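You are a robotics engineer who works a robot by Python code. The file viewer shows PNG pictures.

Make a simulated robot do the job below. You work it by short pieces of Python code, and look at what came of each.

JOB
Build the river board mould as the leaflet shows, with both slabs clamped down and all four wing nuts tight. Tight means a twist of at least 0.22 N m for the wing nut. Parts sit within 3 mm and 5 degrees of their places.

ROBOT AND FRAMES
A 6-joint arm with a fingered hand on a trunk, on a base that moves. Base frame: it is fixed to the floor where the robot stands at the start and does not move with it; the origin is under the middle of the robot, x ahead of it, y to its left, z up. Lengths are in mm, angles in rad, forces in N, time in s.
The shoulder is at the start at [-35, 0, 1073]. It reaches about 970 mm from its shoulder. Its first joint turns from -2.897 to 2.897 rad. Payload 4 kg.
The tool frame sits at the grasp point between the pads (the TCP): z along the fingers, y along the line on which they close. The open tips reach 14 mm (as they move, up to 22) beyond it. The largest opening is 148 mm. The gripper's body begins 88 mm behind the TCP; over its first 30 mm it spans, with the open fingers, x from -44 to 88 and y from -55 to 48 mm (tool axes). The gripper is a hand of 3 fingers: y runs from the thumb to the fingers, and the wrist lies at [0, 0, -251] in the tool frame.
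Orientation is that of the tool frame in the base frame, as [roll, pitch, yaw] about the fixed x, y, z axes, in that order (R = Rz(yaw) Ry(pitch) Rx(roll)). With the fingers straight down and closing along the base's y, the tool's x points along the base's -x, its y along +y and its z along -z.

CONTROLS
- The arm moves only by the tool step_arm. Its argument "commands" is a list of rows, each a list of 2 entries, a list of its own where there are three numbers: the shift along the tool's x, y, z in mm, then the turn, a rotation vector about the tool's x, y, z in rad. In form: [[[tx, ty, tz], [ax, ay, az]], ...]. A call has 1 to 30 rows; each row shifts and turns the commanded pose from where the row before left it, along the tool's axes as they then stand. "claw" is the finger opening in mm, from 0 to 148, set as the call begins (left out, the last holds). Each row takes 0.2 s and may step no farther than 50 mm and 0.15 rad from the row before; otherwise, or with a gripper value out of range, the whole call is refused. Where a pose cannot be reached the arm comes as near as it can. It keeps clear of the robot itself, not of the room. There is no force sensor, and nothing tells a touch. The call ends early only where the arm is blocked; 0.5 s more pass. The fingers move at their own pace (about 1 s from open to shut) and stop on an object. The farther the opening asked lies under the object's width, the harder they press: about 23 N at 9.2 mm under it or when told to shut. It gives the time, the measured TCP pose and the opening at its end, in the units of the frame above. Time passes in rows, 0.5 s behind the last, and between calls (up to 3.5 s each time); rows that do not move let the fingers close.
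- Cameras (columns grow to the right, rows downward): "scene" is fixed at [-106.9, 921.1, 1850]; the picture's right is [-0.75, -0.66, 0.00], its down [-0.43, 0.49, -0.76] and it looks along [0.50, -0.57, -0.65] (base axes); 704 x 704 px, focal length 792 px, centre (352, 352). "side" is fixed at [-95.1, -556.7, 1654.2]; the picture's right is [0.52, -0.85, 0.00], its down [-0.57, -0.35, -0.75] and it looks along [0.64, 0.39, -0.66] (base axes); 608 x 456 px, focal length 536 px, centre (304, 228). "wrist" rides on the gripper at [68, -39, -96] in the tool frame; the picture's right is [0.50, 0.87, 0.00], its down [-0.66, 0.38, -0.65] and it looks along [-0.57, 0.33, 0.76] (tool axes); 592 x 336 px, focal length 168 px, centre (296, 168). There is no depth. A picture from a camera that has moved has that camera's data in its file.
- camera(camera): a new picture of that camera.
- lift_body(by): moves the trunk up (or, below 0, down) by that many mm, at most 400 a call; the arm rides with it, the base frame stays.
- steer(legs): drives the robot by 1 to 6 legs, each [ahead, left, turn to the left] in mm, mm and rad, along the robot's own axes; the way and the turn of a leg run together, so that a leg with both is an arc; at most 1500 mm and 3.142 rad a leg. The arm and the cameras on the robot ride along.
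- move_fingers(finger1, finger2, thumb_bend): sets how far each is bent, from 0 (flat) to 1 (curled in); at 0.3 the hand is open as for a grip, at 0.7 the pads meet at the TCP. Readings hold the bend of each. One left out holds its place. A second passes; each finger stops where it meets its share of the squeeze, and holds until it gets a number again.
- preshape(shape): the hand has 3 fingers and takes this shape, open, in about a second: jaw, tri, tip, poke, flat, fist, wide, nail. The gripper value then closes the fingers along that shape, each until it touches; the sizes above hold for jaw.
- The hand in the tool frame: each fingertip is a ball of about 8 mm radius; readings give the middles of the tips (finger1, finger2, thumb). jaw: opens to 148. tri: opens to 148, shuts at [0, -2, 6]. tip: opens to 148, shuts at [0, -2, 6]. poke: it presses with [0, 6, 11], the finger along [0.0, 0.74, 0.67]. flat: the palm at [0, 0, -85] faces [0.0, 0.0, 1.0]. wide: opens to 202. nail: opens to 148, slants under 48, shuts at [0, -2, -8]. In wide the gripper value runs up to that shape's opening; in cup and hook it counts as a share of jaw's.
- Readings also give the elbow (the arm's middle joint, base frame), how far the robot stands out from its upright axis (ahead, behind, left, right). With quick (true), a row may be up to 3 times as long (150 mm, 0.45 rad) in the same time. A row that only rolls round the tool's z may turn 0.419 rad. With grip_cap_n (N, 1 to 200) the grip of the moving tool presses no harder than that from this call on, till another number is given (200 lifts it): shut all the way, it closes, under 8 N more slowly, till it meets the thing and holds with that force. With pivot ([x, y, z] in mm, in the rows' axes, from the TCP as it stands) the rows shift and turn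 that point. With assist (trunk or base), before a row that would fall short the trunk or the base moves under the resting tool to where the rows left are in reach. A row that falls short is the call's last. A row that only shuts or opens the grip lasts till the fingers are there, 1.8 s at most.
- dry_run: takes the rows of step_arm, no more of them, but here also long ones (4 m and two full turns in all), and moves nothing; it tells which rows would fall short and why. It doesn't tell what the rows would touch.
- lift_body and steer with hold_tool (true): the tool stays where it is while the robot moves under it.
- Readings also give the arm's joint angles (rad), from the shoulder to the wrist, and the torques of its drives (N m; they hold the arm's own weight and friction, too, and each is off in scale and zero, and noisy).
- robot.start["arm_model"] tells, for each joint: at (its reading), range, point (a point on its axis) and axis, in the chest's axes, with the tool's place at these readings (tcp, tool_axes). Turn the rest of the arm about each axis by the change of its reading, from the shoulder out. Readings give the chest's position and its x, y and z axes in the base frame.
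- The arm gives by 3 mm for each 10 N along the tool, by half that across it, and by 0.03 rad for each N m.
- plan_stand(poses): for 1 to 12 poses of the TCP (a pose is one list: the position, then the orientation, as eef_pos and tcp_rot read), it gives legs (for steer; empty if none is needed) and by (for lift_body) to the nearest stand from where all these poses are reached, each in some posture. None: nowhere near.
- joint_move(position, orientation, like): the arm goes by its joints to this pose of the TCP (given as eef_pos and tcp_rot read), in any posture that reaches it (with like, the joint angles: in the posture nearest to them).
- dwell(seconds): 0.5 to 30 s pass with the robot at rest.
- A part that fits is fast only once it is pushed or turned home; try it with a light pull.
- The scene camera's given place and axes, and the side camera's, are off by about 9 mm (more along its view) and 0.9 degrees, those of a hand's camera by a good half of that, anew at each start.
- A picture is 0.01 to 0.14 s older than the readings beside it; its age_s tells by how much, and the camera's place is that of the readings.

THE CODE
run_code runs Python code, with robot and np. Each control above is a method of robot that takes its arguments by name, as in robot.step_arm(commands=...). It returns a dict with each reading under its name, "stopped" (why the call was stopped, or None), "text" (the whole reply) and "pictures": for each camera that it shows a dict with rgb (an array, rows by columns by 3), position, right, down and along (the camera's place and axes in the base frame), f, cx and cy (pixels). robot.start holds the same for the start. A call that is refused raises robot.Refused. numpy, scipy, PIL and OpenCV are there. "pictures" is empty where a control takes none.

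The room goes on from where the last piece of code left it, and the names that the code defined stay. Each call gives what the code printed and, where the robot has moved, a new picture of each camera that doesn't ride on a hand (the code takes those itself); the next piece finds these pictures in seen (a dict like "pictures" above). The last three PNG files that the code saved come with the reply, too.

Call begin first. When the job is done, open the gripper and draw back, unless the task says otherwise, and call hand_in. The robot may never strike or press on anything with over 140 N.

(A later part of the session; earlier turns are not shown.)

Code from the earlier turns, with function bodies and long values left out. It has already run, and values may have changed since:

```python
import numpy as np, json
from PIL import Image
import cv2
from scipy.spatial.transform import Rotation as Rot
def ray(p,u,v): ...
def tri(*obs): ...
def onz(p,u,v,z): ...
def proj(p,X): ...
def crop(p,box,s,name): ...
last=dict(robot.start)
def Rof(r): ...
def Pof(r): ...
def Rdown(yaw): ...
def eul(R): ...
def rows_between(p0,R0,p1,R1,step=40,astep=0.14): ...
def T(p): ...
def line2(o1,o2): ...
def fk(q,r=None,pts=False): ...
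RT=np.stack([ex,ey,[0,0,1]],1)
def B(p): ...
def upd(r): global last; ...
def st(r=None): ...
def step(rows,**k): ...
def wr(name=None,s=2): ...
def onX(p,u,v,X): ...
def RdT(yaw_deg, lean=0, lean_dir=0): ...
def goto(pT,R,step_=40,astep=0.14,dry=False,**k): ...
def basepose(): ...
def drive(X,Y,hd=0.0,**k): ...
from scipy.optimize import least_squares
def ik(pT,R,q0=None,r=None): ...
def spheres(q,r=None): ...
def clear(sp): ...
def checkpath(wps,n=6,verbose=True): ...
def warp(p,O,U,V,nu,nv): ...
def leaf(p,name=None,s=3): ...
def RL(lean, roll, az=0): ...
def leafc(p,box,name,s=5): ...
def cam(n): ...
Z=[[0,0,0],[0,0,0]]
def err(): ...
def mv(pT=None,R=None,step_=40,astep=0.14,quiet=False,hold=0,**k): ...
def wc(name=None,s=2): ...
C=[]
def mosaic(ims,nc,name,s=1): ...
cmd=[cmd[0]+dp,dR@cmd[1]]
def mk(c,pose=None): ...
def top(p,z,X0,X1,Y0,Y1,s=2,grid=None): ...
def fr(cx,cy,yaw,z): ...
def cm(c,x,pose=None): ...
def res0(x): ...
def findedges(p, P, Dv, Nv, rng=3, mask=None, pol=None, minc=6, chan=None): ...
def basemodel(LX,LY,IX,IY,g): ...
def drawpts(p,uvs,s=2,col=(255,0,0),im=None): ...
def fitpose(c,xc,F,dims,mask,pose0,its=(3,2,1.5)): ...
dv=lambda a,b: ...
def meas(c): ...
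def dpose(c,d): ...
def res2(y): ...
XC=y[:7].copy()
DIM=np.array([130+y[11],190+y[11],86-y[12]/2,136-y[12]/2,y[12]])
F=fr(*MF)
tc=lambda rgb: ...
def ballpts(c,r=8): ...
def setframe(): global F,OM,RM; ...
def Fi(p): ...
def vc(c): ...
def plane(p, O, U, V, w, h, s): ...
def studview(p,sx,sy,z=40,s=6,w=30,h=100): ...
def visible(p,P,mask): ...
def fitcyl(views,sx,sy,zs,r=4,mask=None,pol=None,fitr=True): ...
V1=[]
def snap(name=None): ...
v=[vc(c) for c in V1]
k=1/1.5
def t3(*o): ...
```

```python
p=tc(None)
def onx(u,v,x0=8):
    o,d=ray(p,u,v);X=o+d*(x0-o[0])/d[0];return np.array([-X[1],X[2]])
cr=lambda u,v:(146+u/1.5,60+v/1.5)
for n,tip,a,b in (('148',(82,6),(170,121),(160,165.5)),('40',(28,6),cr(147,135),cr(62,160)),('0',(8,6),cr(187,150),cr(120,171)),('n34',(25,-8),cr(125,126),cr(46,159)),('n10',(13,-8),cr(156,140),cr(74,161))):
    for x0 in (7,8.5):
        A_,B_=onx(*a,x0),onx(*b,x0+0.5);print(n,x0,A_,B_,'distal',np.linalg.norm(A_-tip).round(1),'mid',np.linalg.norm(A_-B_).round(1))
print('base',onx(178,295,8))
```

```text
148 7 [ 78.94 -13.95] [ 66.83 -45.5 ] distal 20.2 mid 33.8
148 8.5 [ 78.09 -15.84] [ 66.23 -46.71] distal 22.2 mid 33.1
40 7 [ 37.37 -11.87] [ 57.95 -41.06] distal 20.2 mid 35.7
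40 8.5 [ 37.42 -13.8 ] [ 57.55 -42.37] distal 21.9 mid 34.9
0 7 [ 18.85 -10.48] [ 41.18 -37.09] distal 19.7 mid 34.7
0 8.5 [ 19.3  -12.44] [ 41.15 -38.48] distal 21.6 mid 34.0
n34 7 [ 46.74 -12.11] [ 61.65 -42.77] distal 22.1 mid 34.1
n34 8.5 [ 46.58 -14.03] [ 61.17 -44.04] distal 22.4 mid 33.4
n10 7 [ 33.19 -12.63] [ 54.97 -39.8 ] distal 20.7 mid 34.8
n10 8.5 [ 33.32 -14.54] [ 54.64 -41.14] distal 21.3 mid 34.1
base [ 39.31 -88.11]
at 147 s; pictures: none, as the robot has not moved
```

```python
def fingerchain(tip):
    tip=np.array(tip,float);r=np.hypot(*tip[:2]);a=np.arctan2(tip[1],tip[0])
    az=min((np.radians(30),np.radians(150),np.radians(-90)),key=lambda t:abs(np.angle(np.exp(1j*(t-a)))));e=np.array([np.cos(az),np.sin(az),0]);z=np.array([0,0,1.])
    if tip[2]>-2: d=(np.interp(r,[8,28,55,82],[19,37.4,60,78.5]),np.interp(r,[8,28,82],[-10.5,-12,-14]));m=(np.interp(r,[8,28,55,82],[41,58,67,66.5]),np.interp(r,[8,28,82],[-37,-41,-45.5]))
    else: d=(r+20.5,-12.4);m=(np.interp(r,[8,13,25,35],[51,55,61.5,66]),-42)
    return [tip,d[0]*e+d[1]*z,m[0]*e+m[1]*z,34*e-92*z]
def handmask(c,extra=2.0):
    m=np.zeros((336,592),np.uint8);p=tc(None)
    for tip in c['r']['fingertips']:
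        ch=fingerchain(tip)
        for a,b,rad in ((ch[0],ch[1],9.5),(ch[1],ch[2],10),(ch[2],ch[3],12)):
            pts_=np.vstack([proj(p,ballpts(a,rad+extra)),proj(p,ballpts(b,rad+extra))])
            cv2.fillConvexPoly(m,cv2.convexHull(np.clip(pts_,-3000,3000).astype(np.int32)),1)
    m[275:,115:450]=1
    return m>0
def seg(a,b,n,nrm,t0=0.06):
    a,b=np.array(a,float),np.array(b,float);t=np.linspace(t0,1-t0,n)[:,None]
    return a+(b-a)*t,np.tile((b-a)/np.linalg.norm(b-a),(n,1)),np.tile(np.array(nrm,float),(n,1))
def cat(*s): return tuple(np.vstack([q[i] for q in s]) for i in range(3))
def place(model,pos,Rm): P,D_,N=model;return P@Rm.T+pos,D_@Rm.T,N@Rm.T
def Rz(deg): return Rot.from_euler('z',np.radians(deg)).as_matrix()
def fitmodel(vs,fun,x0,sig,rngs=(3,2,1.5),show=None,minc=5,s=2,**k):
    # vs: list of (camera, mask); fun(x,cam)->(P,D,N) in the cameras' frame
    x=np.array(x0,float);x0=x.copy();sig=np.array(sig,float)
    for rng in rngs:
        E=[findedges(p,*fun(x,p),rng,m,minc=minc,**k) for p,m in vs]
        f=lambda x:np.concatenate([np.sum((proj(p,fun(x,p)[0][i])-uv)*n,1)/0.2 for (p,m),(i,uv,n) in zip(vs,E)]+[(x-x0)/sig])
        r=least_squares(f,x,loss='cauchy',f_scale=1.5 if rng<2.5 else 4,x_scale='jac');x=r.x
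    sd=np.sqrt(np.diag(np.linalg.inv(r.jac.T@r.jac+1e-9*np.eye(len(x)))))
    if show:
        ims=[]
        for (p,m),(i,uv,n) in zip(vs,E):
            im=drawpts(p,proj(p,fun(x,p)[0]),s);ims.append(im)
        mosaic(ims,1 if len(ims)<3 else 2,show)
    print('fit',x,'sd',sd,'n',[len(e[0]) for e in E],'med',round(float(np.median(abs(r.fun))*.2),3))
    return x
def slabmodel(Ls,w=38,h=0):  # origin: middle of the straight top edge, slab toward -x
    return cat(seg([0,-Ls/2,0],[0,Ls/2,0],40,[1,0,0],0.03),seg([0,Ls/2,0],[-w,Ls/2,0],10,[0,1,0],0.12),seg([0,-Ls/2,0],[-w,-Ls/2,0],10,[0,-1,0],0.12))
mv([660,480,1040],RL(42,0,30),quiet=True);mv([560,450,1040],RL(20,30,20),quiet=True)
upd(robot.preshape(shape='jaw'))
mv([550,466,1000],RdT(-88),claw=148);V1.append(snap())
mv([540,466,1000],RdT(-45));V1.append(snap())
vs=[(vc(c),handmask(c)) for c in (V1[0],V1[1],V1[2],V1[5],V1[6])]
xs=fitmodel(vs,lambda x,p:place(slabmodel(x[4]),B(x[:3]),RT@Rz(x[3])),[565,466,878,2.1,256],[5,5,5,3,5],show='a.png',s=1)
```

```text
mv [ 550.  466. 1000.] err [ 1.95 -0.27 -0.3 ] [ 5.02 -0.42 -0.92] w 147.1 q [-0.71, 0.56, 0.0, 1.16, -0.12, 1.29, 0.71] 
mv [ 540.  466. 1000.] err [ 0.13 -0.61  0.1 ] [ 3.26 -8.9   3.6 ] w 147.1 q [-0.72, 0.52, 0.0, 1.22, -0.13, 1.26, -0.03] 
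fit [564.52 466.67 883.16   2.1  254.38] sd [0.07 0.06 0.23 0.03 0.28] n [36, 49, 47, 49, 59] med 0.174
at 154 s; pictures: scene, side, a.png
```

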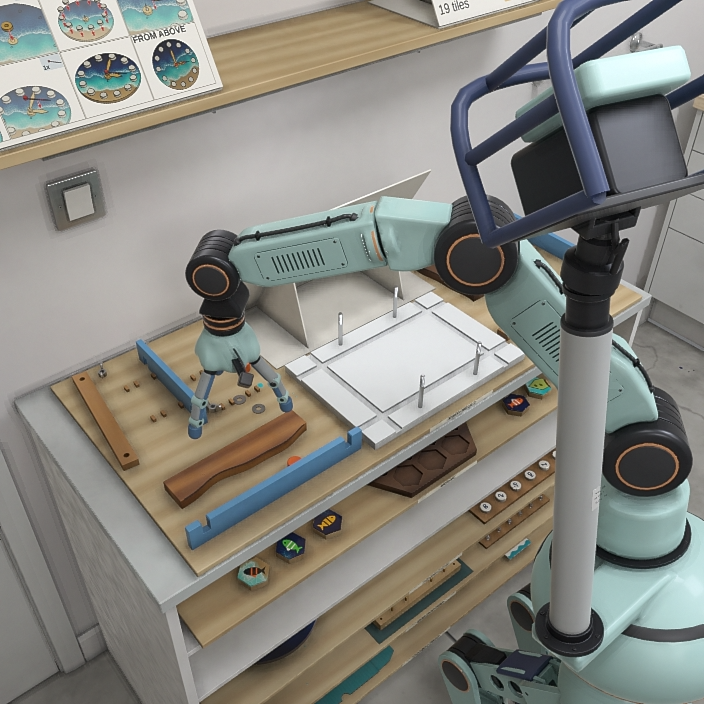

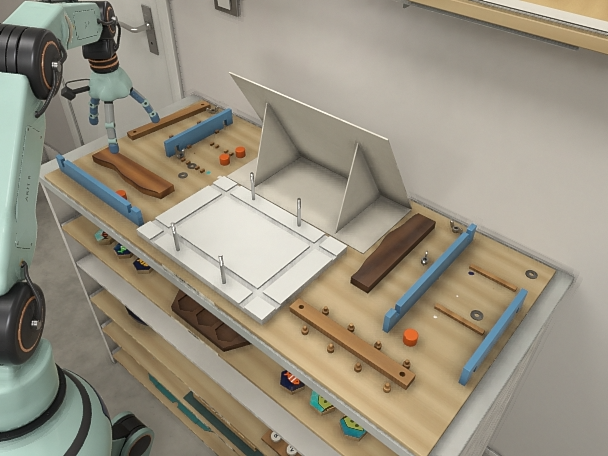

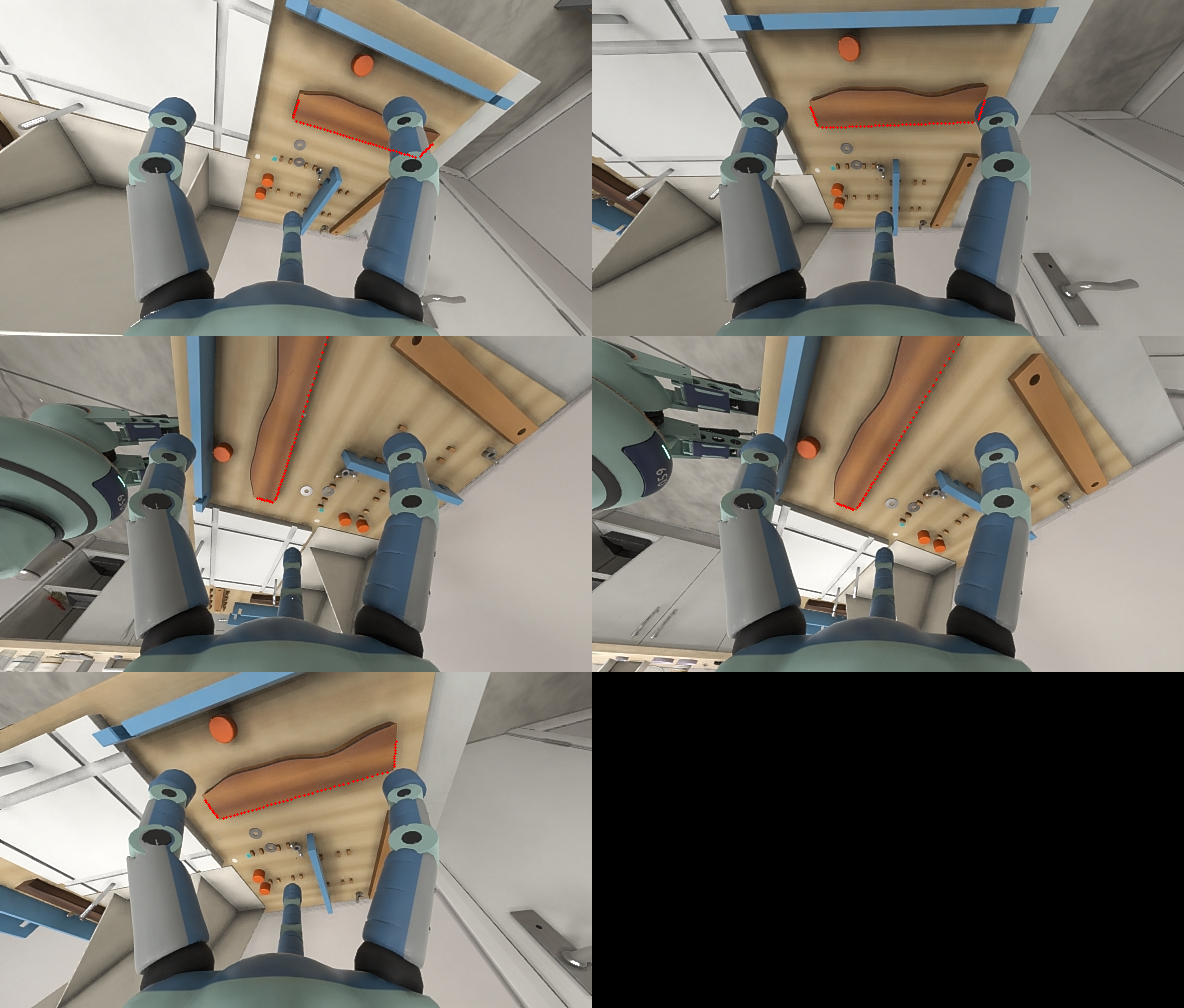

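```python
def ncc_height(cs,X0,X1,Y0,Y1,zs,s=2):
    out=[]
    for z in zs:
        ims=[]
        for c in cs:
            p=vc(c);g=top(p,z,X0,X1,Y0,Y1,s).astype(float);g=g-g.mean((0,1));ims.append(g/np.sqrt((g**2).sum()))
        ims=np.array(ims).reshape(len(cs),-1);M=ims@ims.T;out.append((M.sum()-len(cs))/(len(cs)*(len(cs)-1)))
    k=int(np.argmax(out));return zs[k],round(out[k],3)
def seeing(cs,P): return [c for c in cs if visible(vc(c),B(np.array(P).T).T,handmask(c))]
for n,(X,Y,z,h) in dict(cyan=(674,335,860,9),washer=(623,372,861,15),pad=(463.6,405,876,14),slabend=(555,338,880,12)).items():
    cs=seeing(C,[[X-h,Y-h,z],[X+h,Y+h,z],[X-h,Y+h,z],[X+h,Y-h,z]]);cs2=seeing(V1,[[X-h,Y-h,z],[X+h,Y+h,z],[X-h,Y+h,z],[X+h,Y-h,z]])
    print(n,len(cs),ncc_height(cs,X-h,X+h,Y-h,Y+h,np.arange(z-8,z+8,0.25)) if len(cs)>1 else None,len(cs2),ncc_height(cs2,X-h,X+h,Y-h,Y+h,np.arange(z-8,z+8,0.25)))
def vview(p,XT,YT,zc,U,w,h,s=6):  # vertical plane view in table frame
    U=np.array(U,float);O=np.array([XT,YT,zc])-U*w/2+[0,0,h/2]
    im=warp(p,B(O),B(U)/s,np.array([0,0,-1.])/s,int(w*s),int(h*s)).copy()
    for zz in range(int(np.ceil((zc-h/2)/10)*10),int(zc+h/2),10):
        v=int((zc+h/2-zz)*s)
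        if 0<=v<im.shape[0]: im[v,::5]=(255,0,0);cv2.putText(im,str(zz),(0,v-2),0,0.4,(255,0,0),1)
    return im
mosaic([vview(vc(C[i]),548,338.5,872,[1,0,0],80,50) for i in (1,3,9,18,19,20)],3,'a.png')
```

```text
cyan 10 (np.float64(860.0), np.float64(0.924)) 5 (np.float64(863.5), np.float64(0.858))
washer 6 (np.float64(862.0), np.float64(0.854)) 6 (np.float64(868.0), np.float64(0.243))
pad 4 (np.float64(880.0), np.float64(0.946)) 4 (np.float64(881.5), np.float64(0.854))
slabend 8 (np.float64(880.25), np.float64(0.964)) 6 (np.float64(878.75), np.float64(0.894))
at 154 s; pictures: a.png
```

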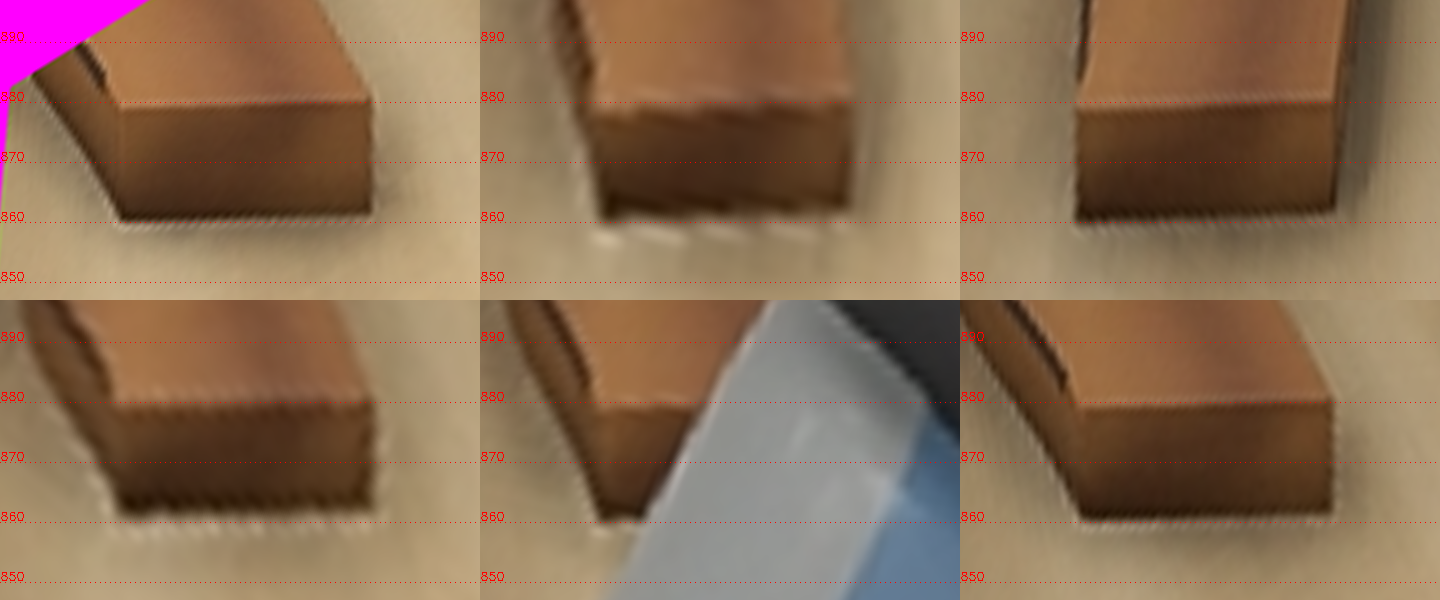

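```python
xs=fitmodel(vs,lambda x,p:place(slabmodel(x[4]),B(x[:3]),RT@Rz(x[3])),[565,466,879.7,2.1,256],[5,5,.02,3,5])
LOG=[]
mv([550,466,940],RdT(-87.9),claw=108);print(last['fingertips'])
mv([550,466,900],step_=15);c=snap()
mv([550,466,878],step_=8);c=snap('a.png');print(last['fingertips'],last['joint torques'])
```

```text
fit [564.49 466.69 883.3    2.1  254.2 ] sd [0.07 0.06 0.23 0.03 0.28] n [35, 49, 47, 49, 59] med 0.174
mv [550. 466. 940.] err [ 1.18 -0.51  0.9 ] [-0.88 -3.62 -4.67] w 103.2 q [-0.7, 0.6, 0.0, 1.26, -0.13, 1.14, 0.72] 
[[53.0, 30.9, 5.9], [-53.7, 31.2, 5.4], [-0.5, -62.1, 5.9]]
mv [550. 466. 900.] err [ 0.84 -1.48  1.5 ] [-1.91 -2.66 -2.67] w 104.1 q [-0.69, 0.64, 0.0, 1.3, -0.14, 1.06, 0.72] 
mv [550. 466. 878.] err [ 0.51  0.39 -0.2 ] [-1.91 -2.66 -2.67] w 104.1 q [-0.69, 0.67, 0.0, 1.32, -0.14, 1.02, 0.73] 
[[53.9, 31.0, 6.1], [-53.7, 31.2, 5.4], [-0.5, -62.1, 5.9]] [-2.85, -25.98, 0.14, -9.59, -0.02, -0.21, -0.08]
at 158 s; pictures: scene, side, a.png
```

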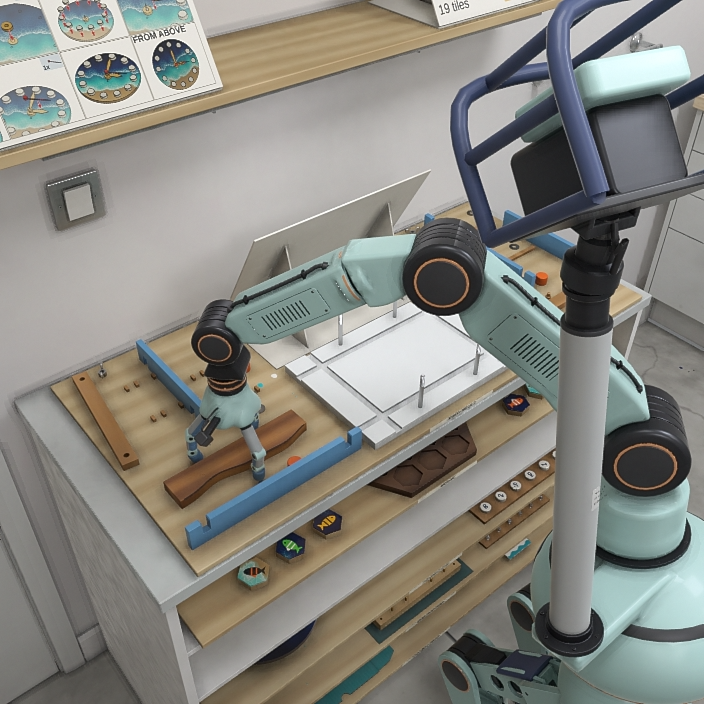

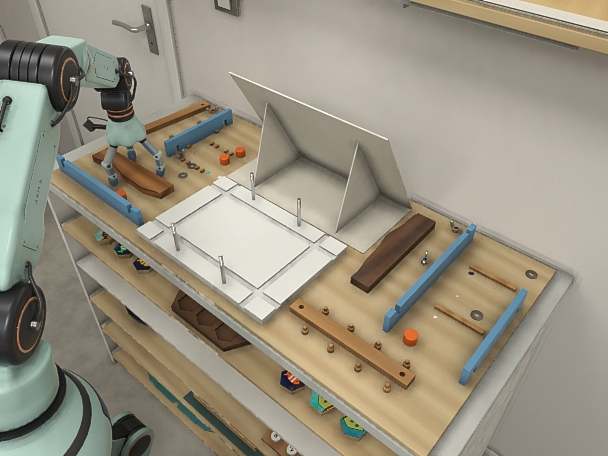

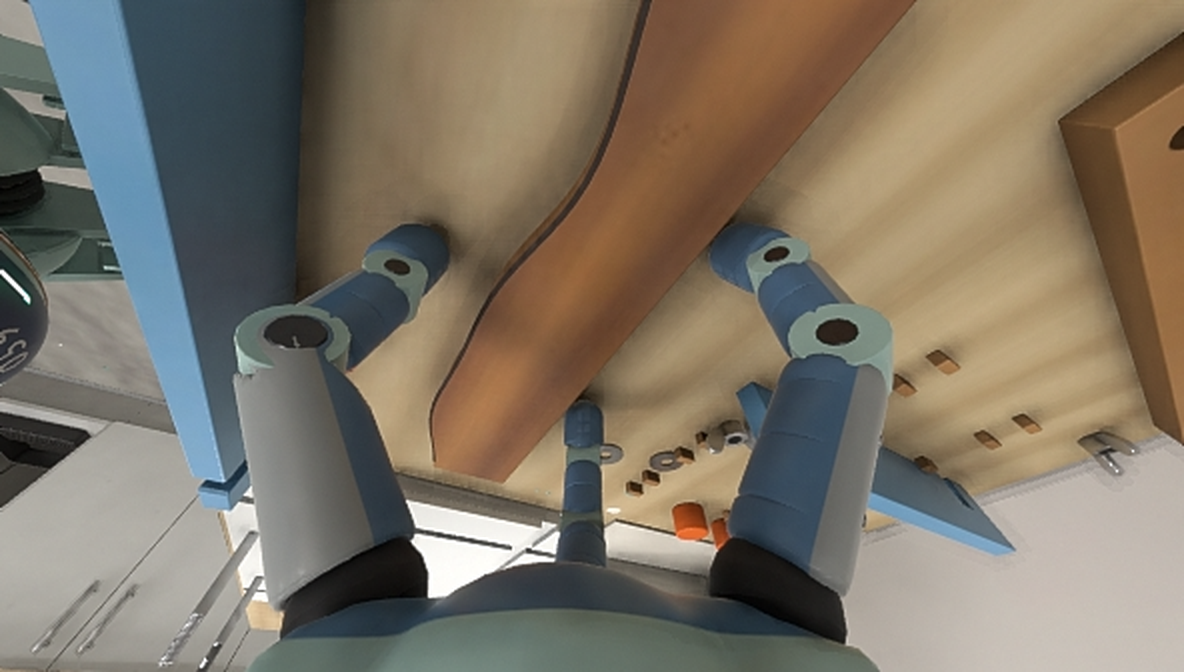

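```python
def rob(r,c): return np.sign(r)*c*np.sqrt(np.log1p((r/c)**2))
def fitmodel(vs,fun,x0,sig,rngs=(3,2,1.5),show=None,minc=5,s=2,quiet=False,**k):
    x=np.array(x0,float);x0=x.copy();sig=np.array(sig,float)
    for rng in rngs:
        E=[findedges(p,*fun(x,p),rng,m,minc=minc,**k) for p,m in vs];cs=1.5 if rng<2.5 else 4
        f=lambda x:np.concatenate([rob(np.sum((proj(p,fun(x,p)[0][i])-uv)*n,1)/0.2,cs) for (p,m),(i,uv,n) in zip(vs,E)]+[(x-x0)/sig])
        r=least_squares(f,x,x_scale='jac');x=r.x
    sd=np.sqrt(np.diag(np.linalg.inv(r.jac.T@r.jac+1e-9*np.eye(len(x)))))
    if show: mosaic([drawpts(p,proj(p,fun(x,p)[0]),s) for p,m in vs],1 if len(vs)<3 else 2,show)
    if not quiet: print('fit',x,'sd',sd,'n',[len(e[0]) for e in E],'med',round(float(np.median(abs(r.fun))*.2),3))
    return x
xs=fitmodel(vs,lambda x,p:place(slabmodel(x[4]),B(x[:3]),RT@Rz(x[3])),[565,466,879.7,2.1,256],[5,5,.02,3,5])
def grip(w,cap=None,n=3):
    k={} if cap is None else dict(grip_cap_n=cap)
    r=step([Z]*n,claw=w,**k);print('grip',r['width'],r['fingertips'],r['stopped'] or '');return r
grip(0,16)
G0=snap('a.png')
mv([550,466,895],step_=6);print(last['fingertips']);G1=snap('b.png')
```

```text
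fit [565.42 466.17 879.71   2.13 258.61] sd [0.04 0.06 0.02 0.03 0.12] n [38, 49, 47, 49, 59] med 0.258
grip 60.6 [[21.3, 19.0, 3.7], [-22.7, 17.6, 2.6], [0.3, -45.4, 5.6]] 
mv [550. 466. 895.] err [ 0.9  -0.05 -0.2 ] [-1.91 -2.66 -2.67] w 62.0 q [-0.69, 0.65, 0.0, 1.31, -0.14, 1.05, 0.72] 
[[23.0, 15.3, 3.1], [-22.3, 14.9, 4.0], [-0.1, -45.2, 5.9]]
at 162 s; pictures: scene, side, a.png, b.png
```

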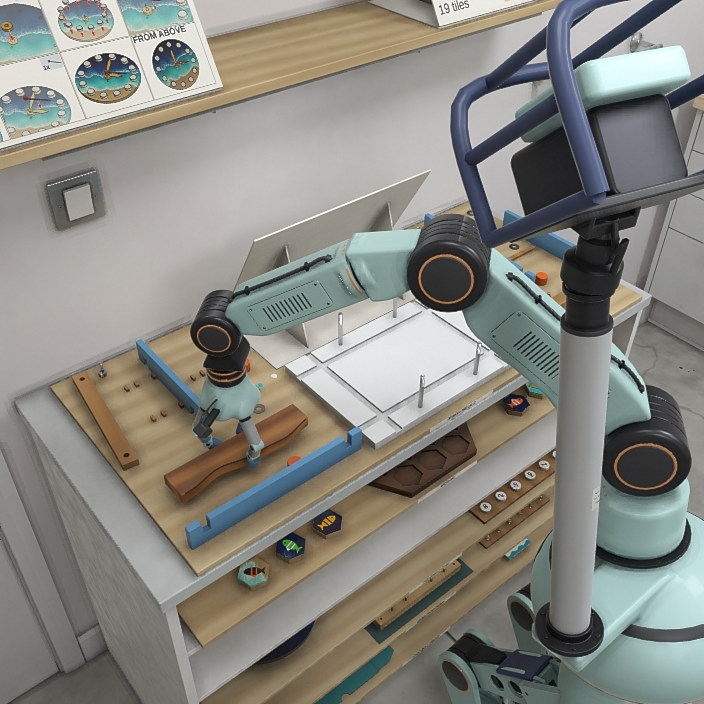

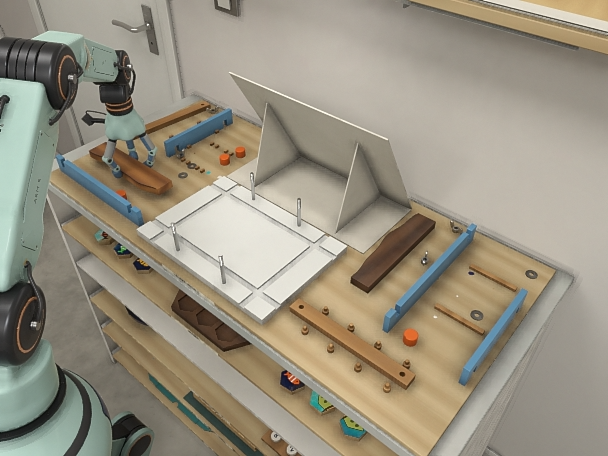

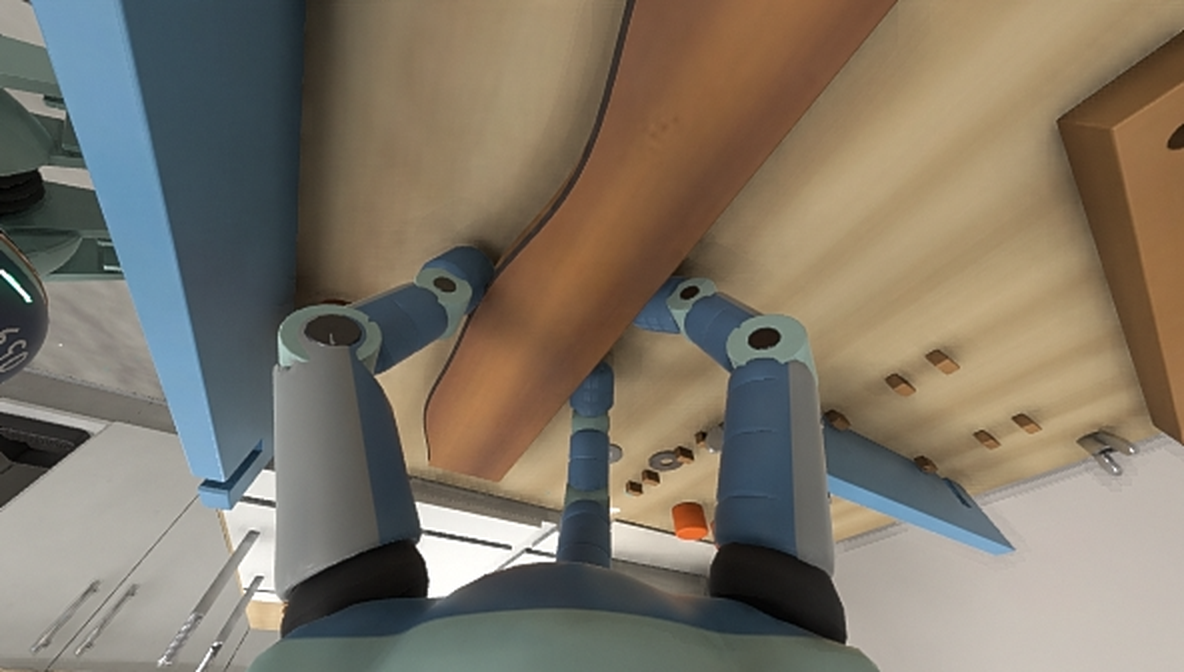

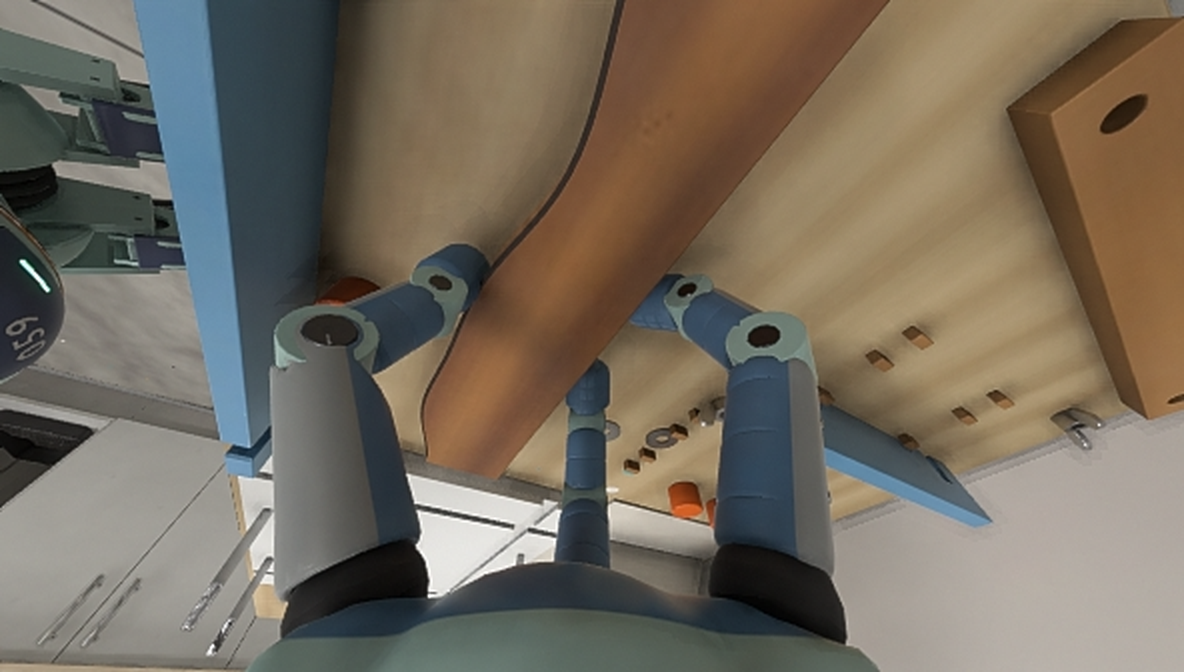

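```python
def RdM(yaw,lean=0,ld=0): return RM@RT.T@RdT(yaw,lean,ld)
def mm(pM=None,R=None,**k): return mv(None if pM is None else T(F(pM)),R,**k)
def boxmask(p,corners,m=None,grow=2):
    mk_=np.zeros(p['rgb'].shape[:2],np.uint8)
    c=np.array(corners,float);pts_=[]
    # clip at the near plane by sampling
    for i in range(len(c)):
        for j in range(i):
            pts_.append(c[i]+(c[j]-c[i])*np.linspace(0,1,12)[:,None])
    P=np.vstack(pts_);P=P[(P-p['position'])@p['along']>8]
    if len(P)>2:
        cv2.fillConvexPoly(mk_,cv2.convexHull(np.clip(proj(p,P),-5000,5000).astype(np.int32)),1);mk_=cv2.dilate(mk_,np.ones((2*grow+1,)*2))
    return (mk_>0) if m is None else (m|(mk_>0))
def box(x0,x1,y0,y1,z0,z1): return np.array([[a,b,c] for a in(x0,x1) for b in(y0,y1) for c in(z0,z1)],float)
OCC=[box(a*112-4,a*112+4,b*70-4,b*70+4,0,74) for a in(-1,1) for b in(-1,1)]
def loc(c,extra=(),verbose=True):
    p=mk(c,c['m']);m=handmask(c)
    for b_ in list(OCC)+list(extra): m=boxmask(p,F(b_),m)
    d,c['v']=fitpose(c,XC,F,DIM,m,c['m'])
    if verbose: print('loc d',d,'tcp',Fi(c['v'][0]),'tilt',1000*Rot.from_matrix(RM.T@c['v'][1]@cmd[1].T@RM).as_rotvec())
    return mk(c,c['v'])
# wavy outline of the light slab from an earlier view
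def outline(c,pos,Rm,Ls,w0=35,w1=62):
    p=vc(c);s=6;im=warp(p,pos+Rm@[-w0,Ls/2,0],Rm@[0,-1,0]/s,Rm@[-1,0,0]/s,int(Ls*s),int((w1-w0)*s));return im
im=outline(V1[6],B(xs[:3]),RT@Rz(xs[3]),258.6,-5,65);Image.fromarray(im).save('b.png')
mv([550,466,1005],step_=20)
mm([62,0,125],RdM(-90),step_=30)
mm([64,0,40],step_=15)
G2=snap('a.png');print(last['fingertips'])
```

```text
mv [ 550.  466. 1005.] err [ 0.44 -0.94  0.3 ] [-1.84 -4.66 -2.66] w 62.0 q [-0.72, 0.55, 0.0, 1.16, -0.13, 1.3, 0.71] 
mv [ 611.5   87.  1002.5] err [ 2.42  2.54 -2.79] [ 4.02 -1.54 -0.23] w 62.0 q [0.0, 0.31, 0.0, 1.5, 0.01, 1.14, -0.01] 
mv [613.5  87.1 917.5] err [ 1.27 -2.31 -1.29] [ 2.02 -1.57 -0.23] w 62.0 q [0.01, 0.41, 0.0, 1.61, 0.0, 0.95, -0.02] 
[[22.3, 15.0, 3.2], [-23.5, 15.8, 3.8], [0.3, -47.4, 6.0]]
at 168 s; pictures: scene, side, b.png, a.png
```

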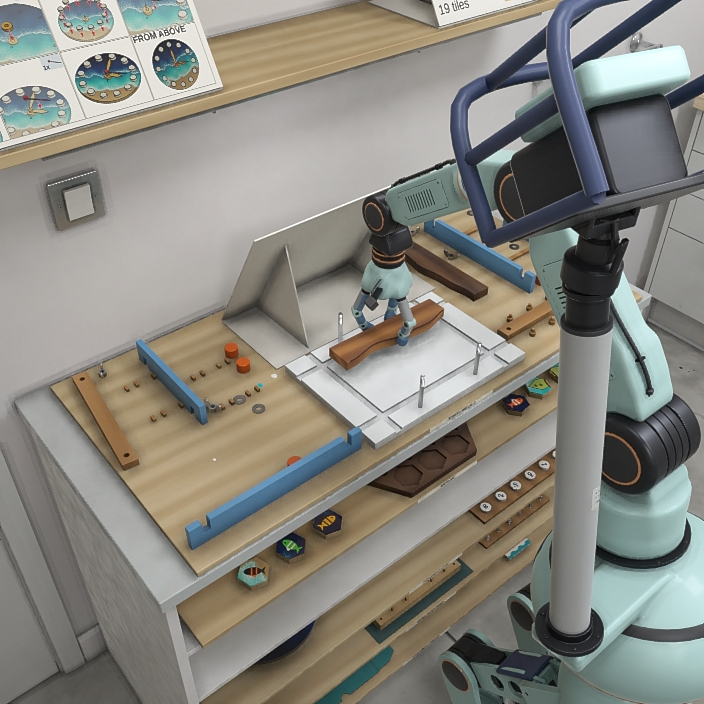

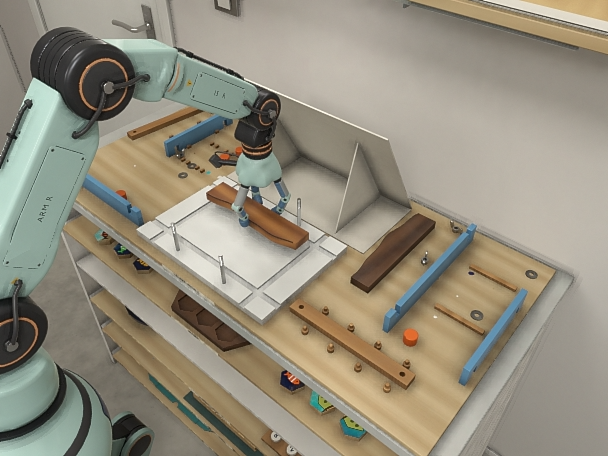

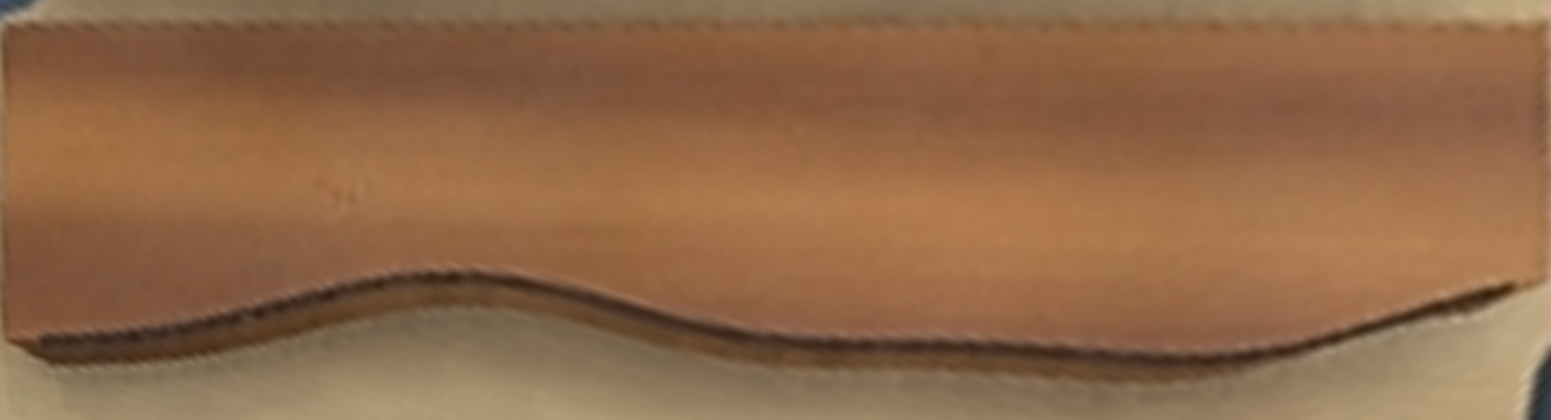

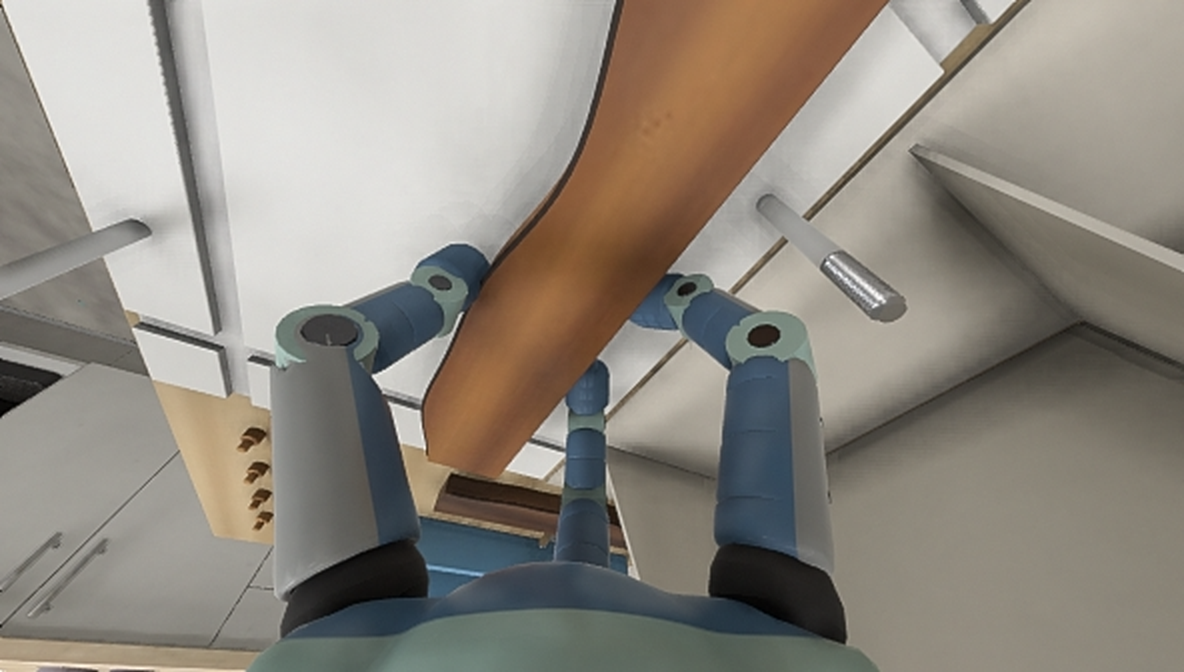

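```python
def learn_wavy(views,pos,Rm,ys,ws,rng=2.5):
    ws=np.array(ws,float)
    for it in range(2):
        dw=np.gradient(ws,ys);P=np.stack([-ws,ys,0*ys],1);D_=np.stack([-dw,1+0*ys,0*ys],1);N=np.tile([-1.,0,0],(len(ys),1));acc=[[] for _ in ys]
        for p,m in views:
            idx,uv,n=findedges(p,*place((P,D_,N),pos,Rm),rng,m,pol=-1)
            for i,(u,v) in zip(idx,uv):
                o,d=ray(p,u,v);o=(o-pos)@Rm;d=d@Rm;X=o-d*o[2]/d[2];acc[i].append(-X[0]+dw[i]*(ys[i]-X[1]))
        ws=np.array([np.median(a) if a else w for a,w in zip(acc,ws)])
    return ws
def slabfull(Ls,ys,ws):
    dw=np.gradient(ws,ys);P=np.stack([-ws,ys,0*ys],1);D_=np.stack([-dw,1+0*ys,0*ys],1);N=np.tile([-1.,0,0],(len(ys),1))
    return cat(slabmodel(Ls),(P,D_,N))
pre=[(vc(c),handmask(c))]
xp=fitmodel(pre,lambda x,p:place(slabmodel(258.6),B(x[:3]),RT@Rz(x[3])),xs[:4],[5,5,.02,3])
ys=np.arange(-120,121,5.);uu=[40,150,300,450,600,750,950,1150,1300,1510];vv=[337,325,295,270,292,333,340,351,340,283]
ws=np.interp(129.3-ys,np.array(uu)/6,np.array(vv)/6-4.2)
ws=learn_wavy(pre,B(xp[:3]),RT@Rz(xp[3]),ys,ws,4);print(ws)
SL1=slabfull(258.6,ys,ws)
def pose6(x,R0=np.eye(3)): return F(x[:3]),RM@Rot.from_rotvec(np.radians(x[3:6])).as_matrix()@R0
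def fit6(c,model,x0,sig,R0=np.eye(3),extra=(),show='a.png',rngs=(8,5,3,1.5),p=None,**k):
    p=p or loc(c,extra)
    def fun(x,p):
        P,D_,N=place(model,*pose6(x,R0));return P,D_,N
    m=handmask(c)
    def pull(a,b): pass
    return fitmodel([(p,m)],fun,x0,sig,rngs,show,**k)
x1=fit6(G2,SL1,[77,0,42,0,0,0],[5,3,2,1,3,2],extra=[box(18,82,-132,132,20,44)])
```

```text
fit [566.11 465.99 879.71   2.09] sd [0.04 0.18 0.02 0.03] n [42] med 0.069
[43.69 44.93 46.49 48.07 49.32 51.29 52.55 53.72 54.76 55.27 55.63 55.6
 55.38 54.94 54.57 54.16 53.85 53.54 53.29 53.21 53.16 53.24 53.06 52.84
 52.36 51.66 50.81 49.62 48.38 47.   45.72 44.33 43.2  42.34 41.86 41.76
 41.91 42.42 43.33 44.46 45.66 46.98 47.11 48.11 49.11 50.04 50.59 51.13
 51.68]
loc d [ 0.48  1.07  0.01  1.69  0.46 -1.32] tcp [64.63 -0.85 38.77] tilt [ 4.08 -0.03 -1.68]
fit [73.97 -2.03 44.12  1.28 -6.37  0.25] sd [0.06 0.26 0.13 0.06 0.51 0.03] n [62] med 0.107
at 168 s; pictures: a.png
```

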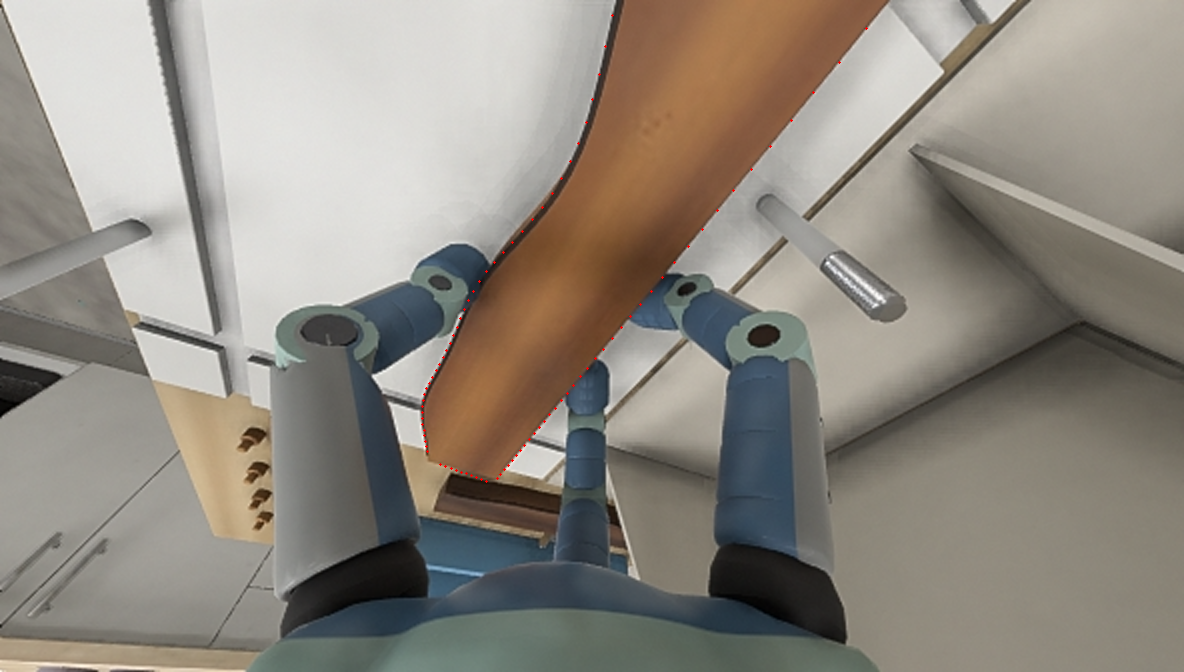

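```python
def movepart(xc,xt,step_=10,astep=0.05,**k):
    (p0,R0),(p1,R1)=pose6(np.array(xc,float)),pose6(np.array(xt,float));dR=R1@R0.T
    return mv(T(p1+dR@(cmd[0]-p0)),dR@cmd[1],step_=step_,astep=astep,**k)
xt=[78,0,32,0,0,0];movepart(x1,xt)
c=snap();x1=fit6(c,SL1,xt,[3,3,2,1,3,2],extra=[box(18,82,-132,132,10,34)],rngs=(5,3,1.5))
xt=[78.5,0,22.5,0,0,0];movepart(x1,xt,step_=4)
c=snap();x1=fit6(c,SL1,xt,[3,3,2,1,3,2],extra=[box(18,82,-132,132,0,24)],rngs=(5,3,1.5))
```

```text
mv [617.1  89.1 906.5] err [ 0.83  0.67 -1.96] [-2.47 -5.51  4.95] w 62.0 q [-0.01, 0.5, 0.0, 1.49, -0.03, 1.08, 0.02] 
loc d [ 0.67 -0.36 -0.33  1.04  0.31 -0.34] tcp [68.1   1.67 27.42] tilt [-1.34 -5.35  2.9 ]
fit [ 76.74  -1.09  36.12  -0.71 -10.47  -0.04] sd [0.08 0.21 0.2  0.05 0.44 0.03] n [61] med 0.141
mv [617.7  90.3 894.6] err [ 1.61 -0.25  2.65] [ 0.35 -3.21  3.16] w 62.5 q [-0.01, 0.64, 0.0, 1.27, -0.01, 1.34, 0.0] 
loc d [ 0.71  0.17 -0.99  1.51 -0.51 -1.17] tcp [69.18  3.06 18.71] tilt [ 2.01 -3.95  1.55]
fit [79.55  4.56 21.79  0.92 14.25  0.62] sd [0.03 0.28 0.12 0.06 0.51 0.03] n [60] med 0.118
at 170 s; pictures: scene, side, a.png
```

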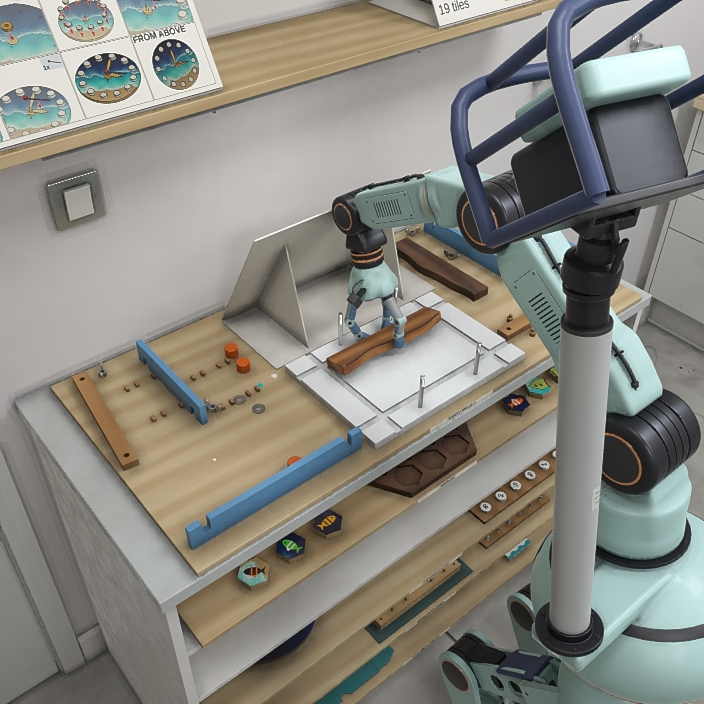

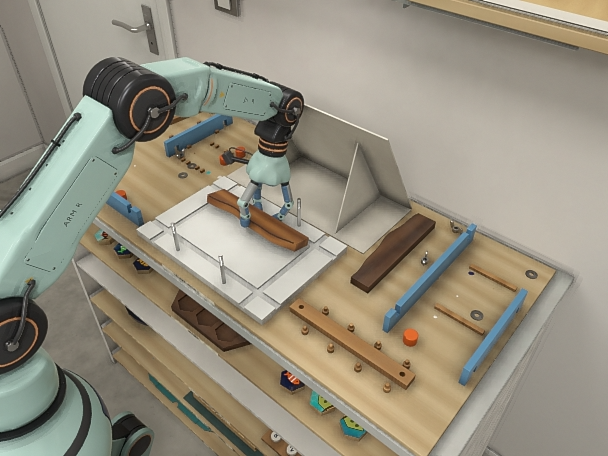

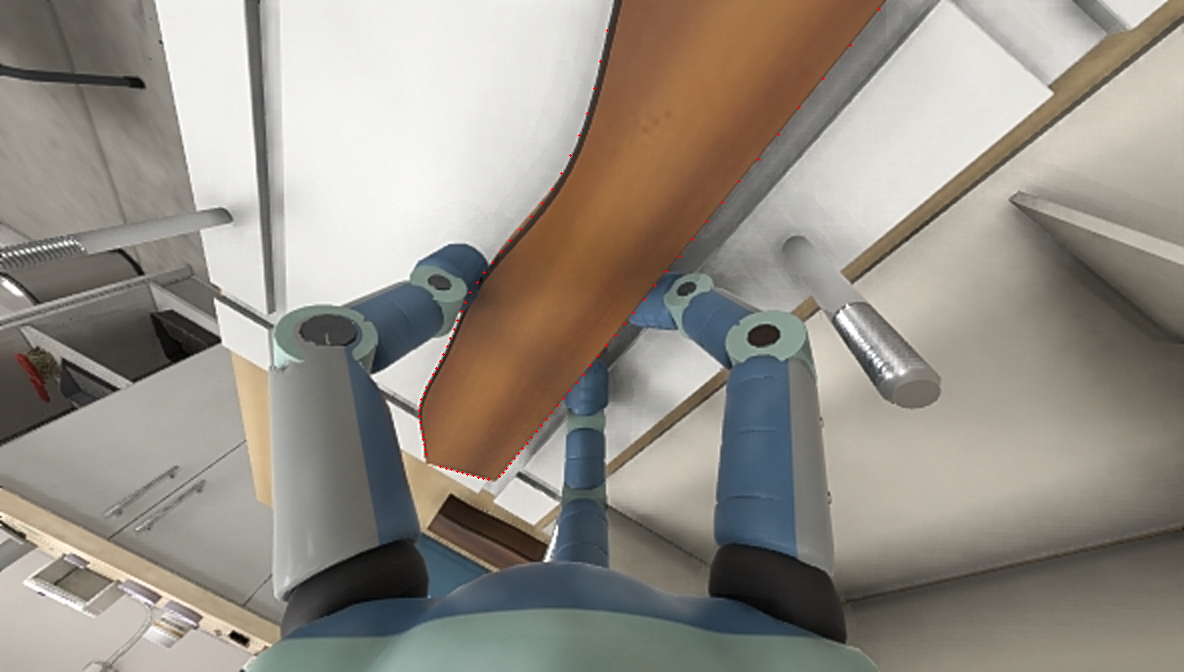

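```python
print(clear(spheres(last['joint angles'])))
mm([64,1,30],RdM(-90),step_=4,astep=0.06)
c=snap('a.png');print(last['fingertips'])
def diffimg(n,name):
    a=robot.start['pictures'][n]['rgb'].astype(float);b=cam(n)['rgb'].astype(float);b*=a.mean()/b.mean()
    d=np.clip(128+(b-a)*2,0,255).astype(np.uint8);return d
mosaic([diffimg('scene','')[140:470,200:560],diffimg('side','')[40:370,100:460]],2,'b.png',2)
```

```text
{'card': (-11, 'hand-251'), 'wall': (191, 'hand-251'), 'shelf': (155, 'fore')}
mv [613.5  88.1 907.5] err [-1.27 -0.91  0.51] [-0.98 -1.61  0.77] w 62.1 q [0.0, 0.42, 0.0, 1.62, -0.0, 0.92, -0.01] 
[[21.4, 15.1, 4.6], [-23.5, 15.8, 3.8], [0.3, -47.4, 6.0]]
at 171 s; pictures: scene, side, a.png, b.png
```

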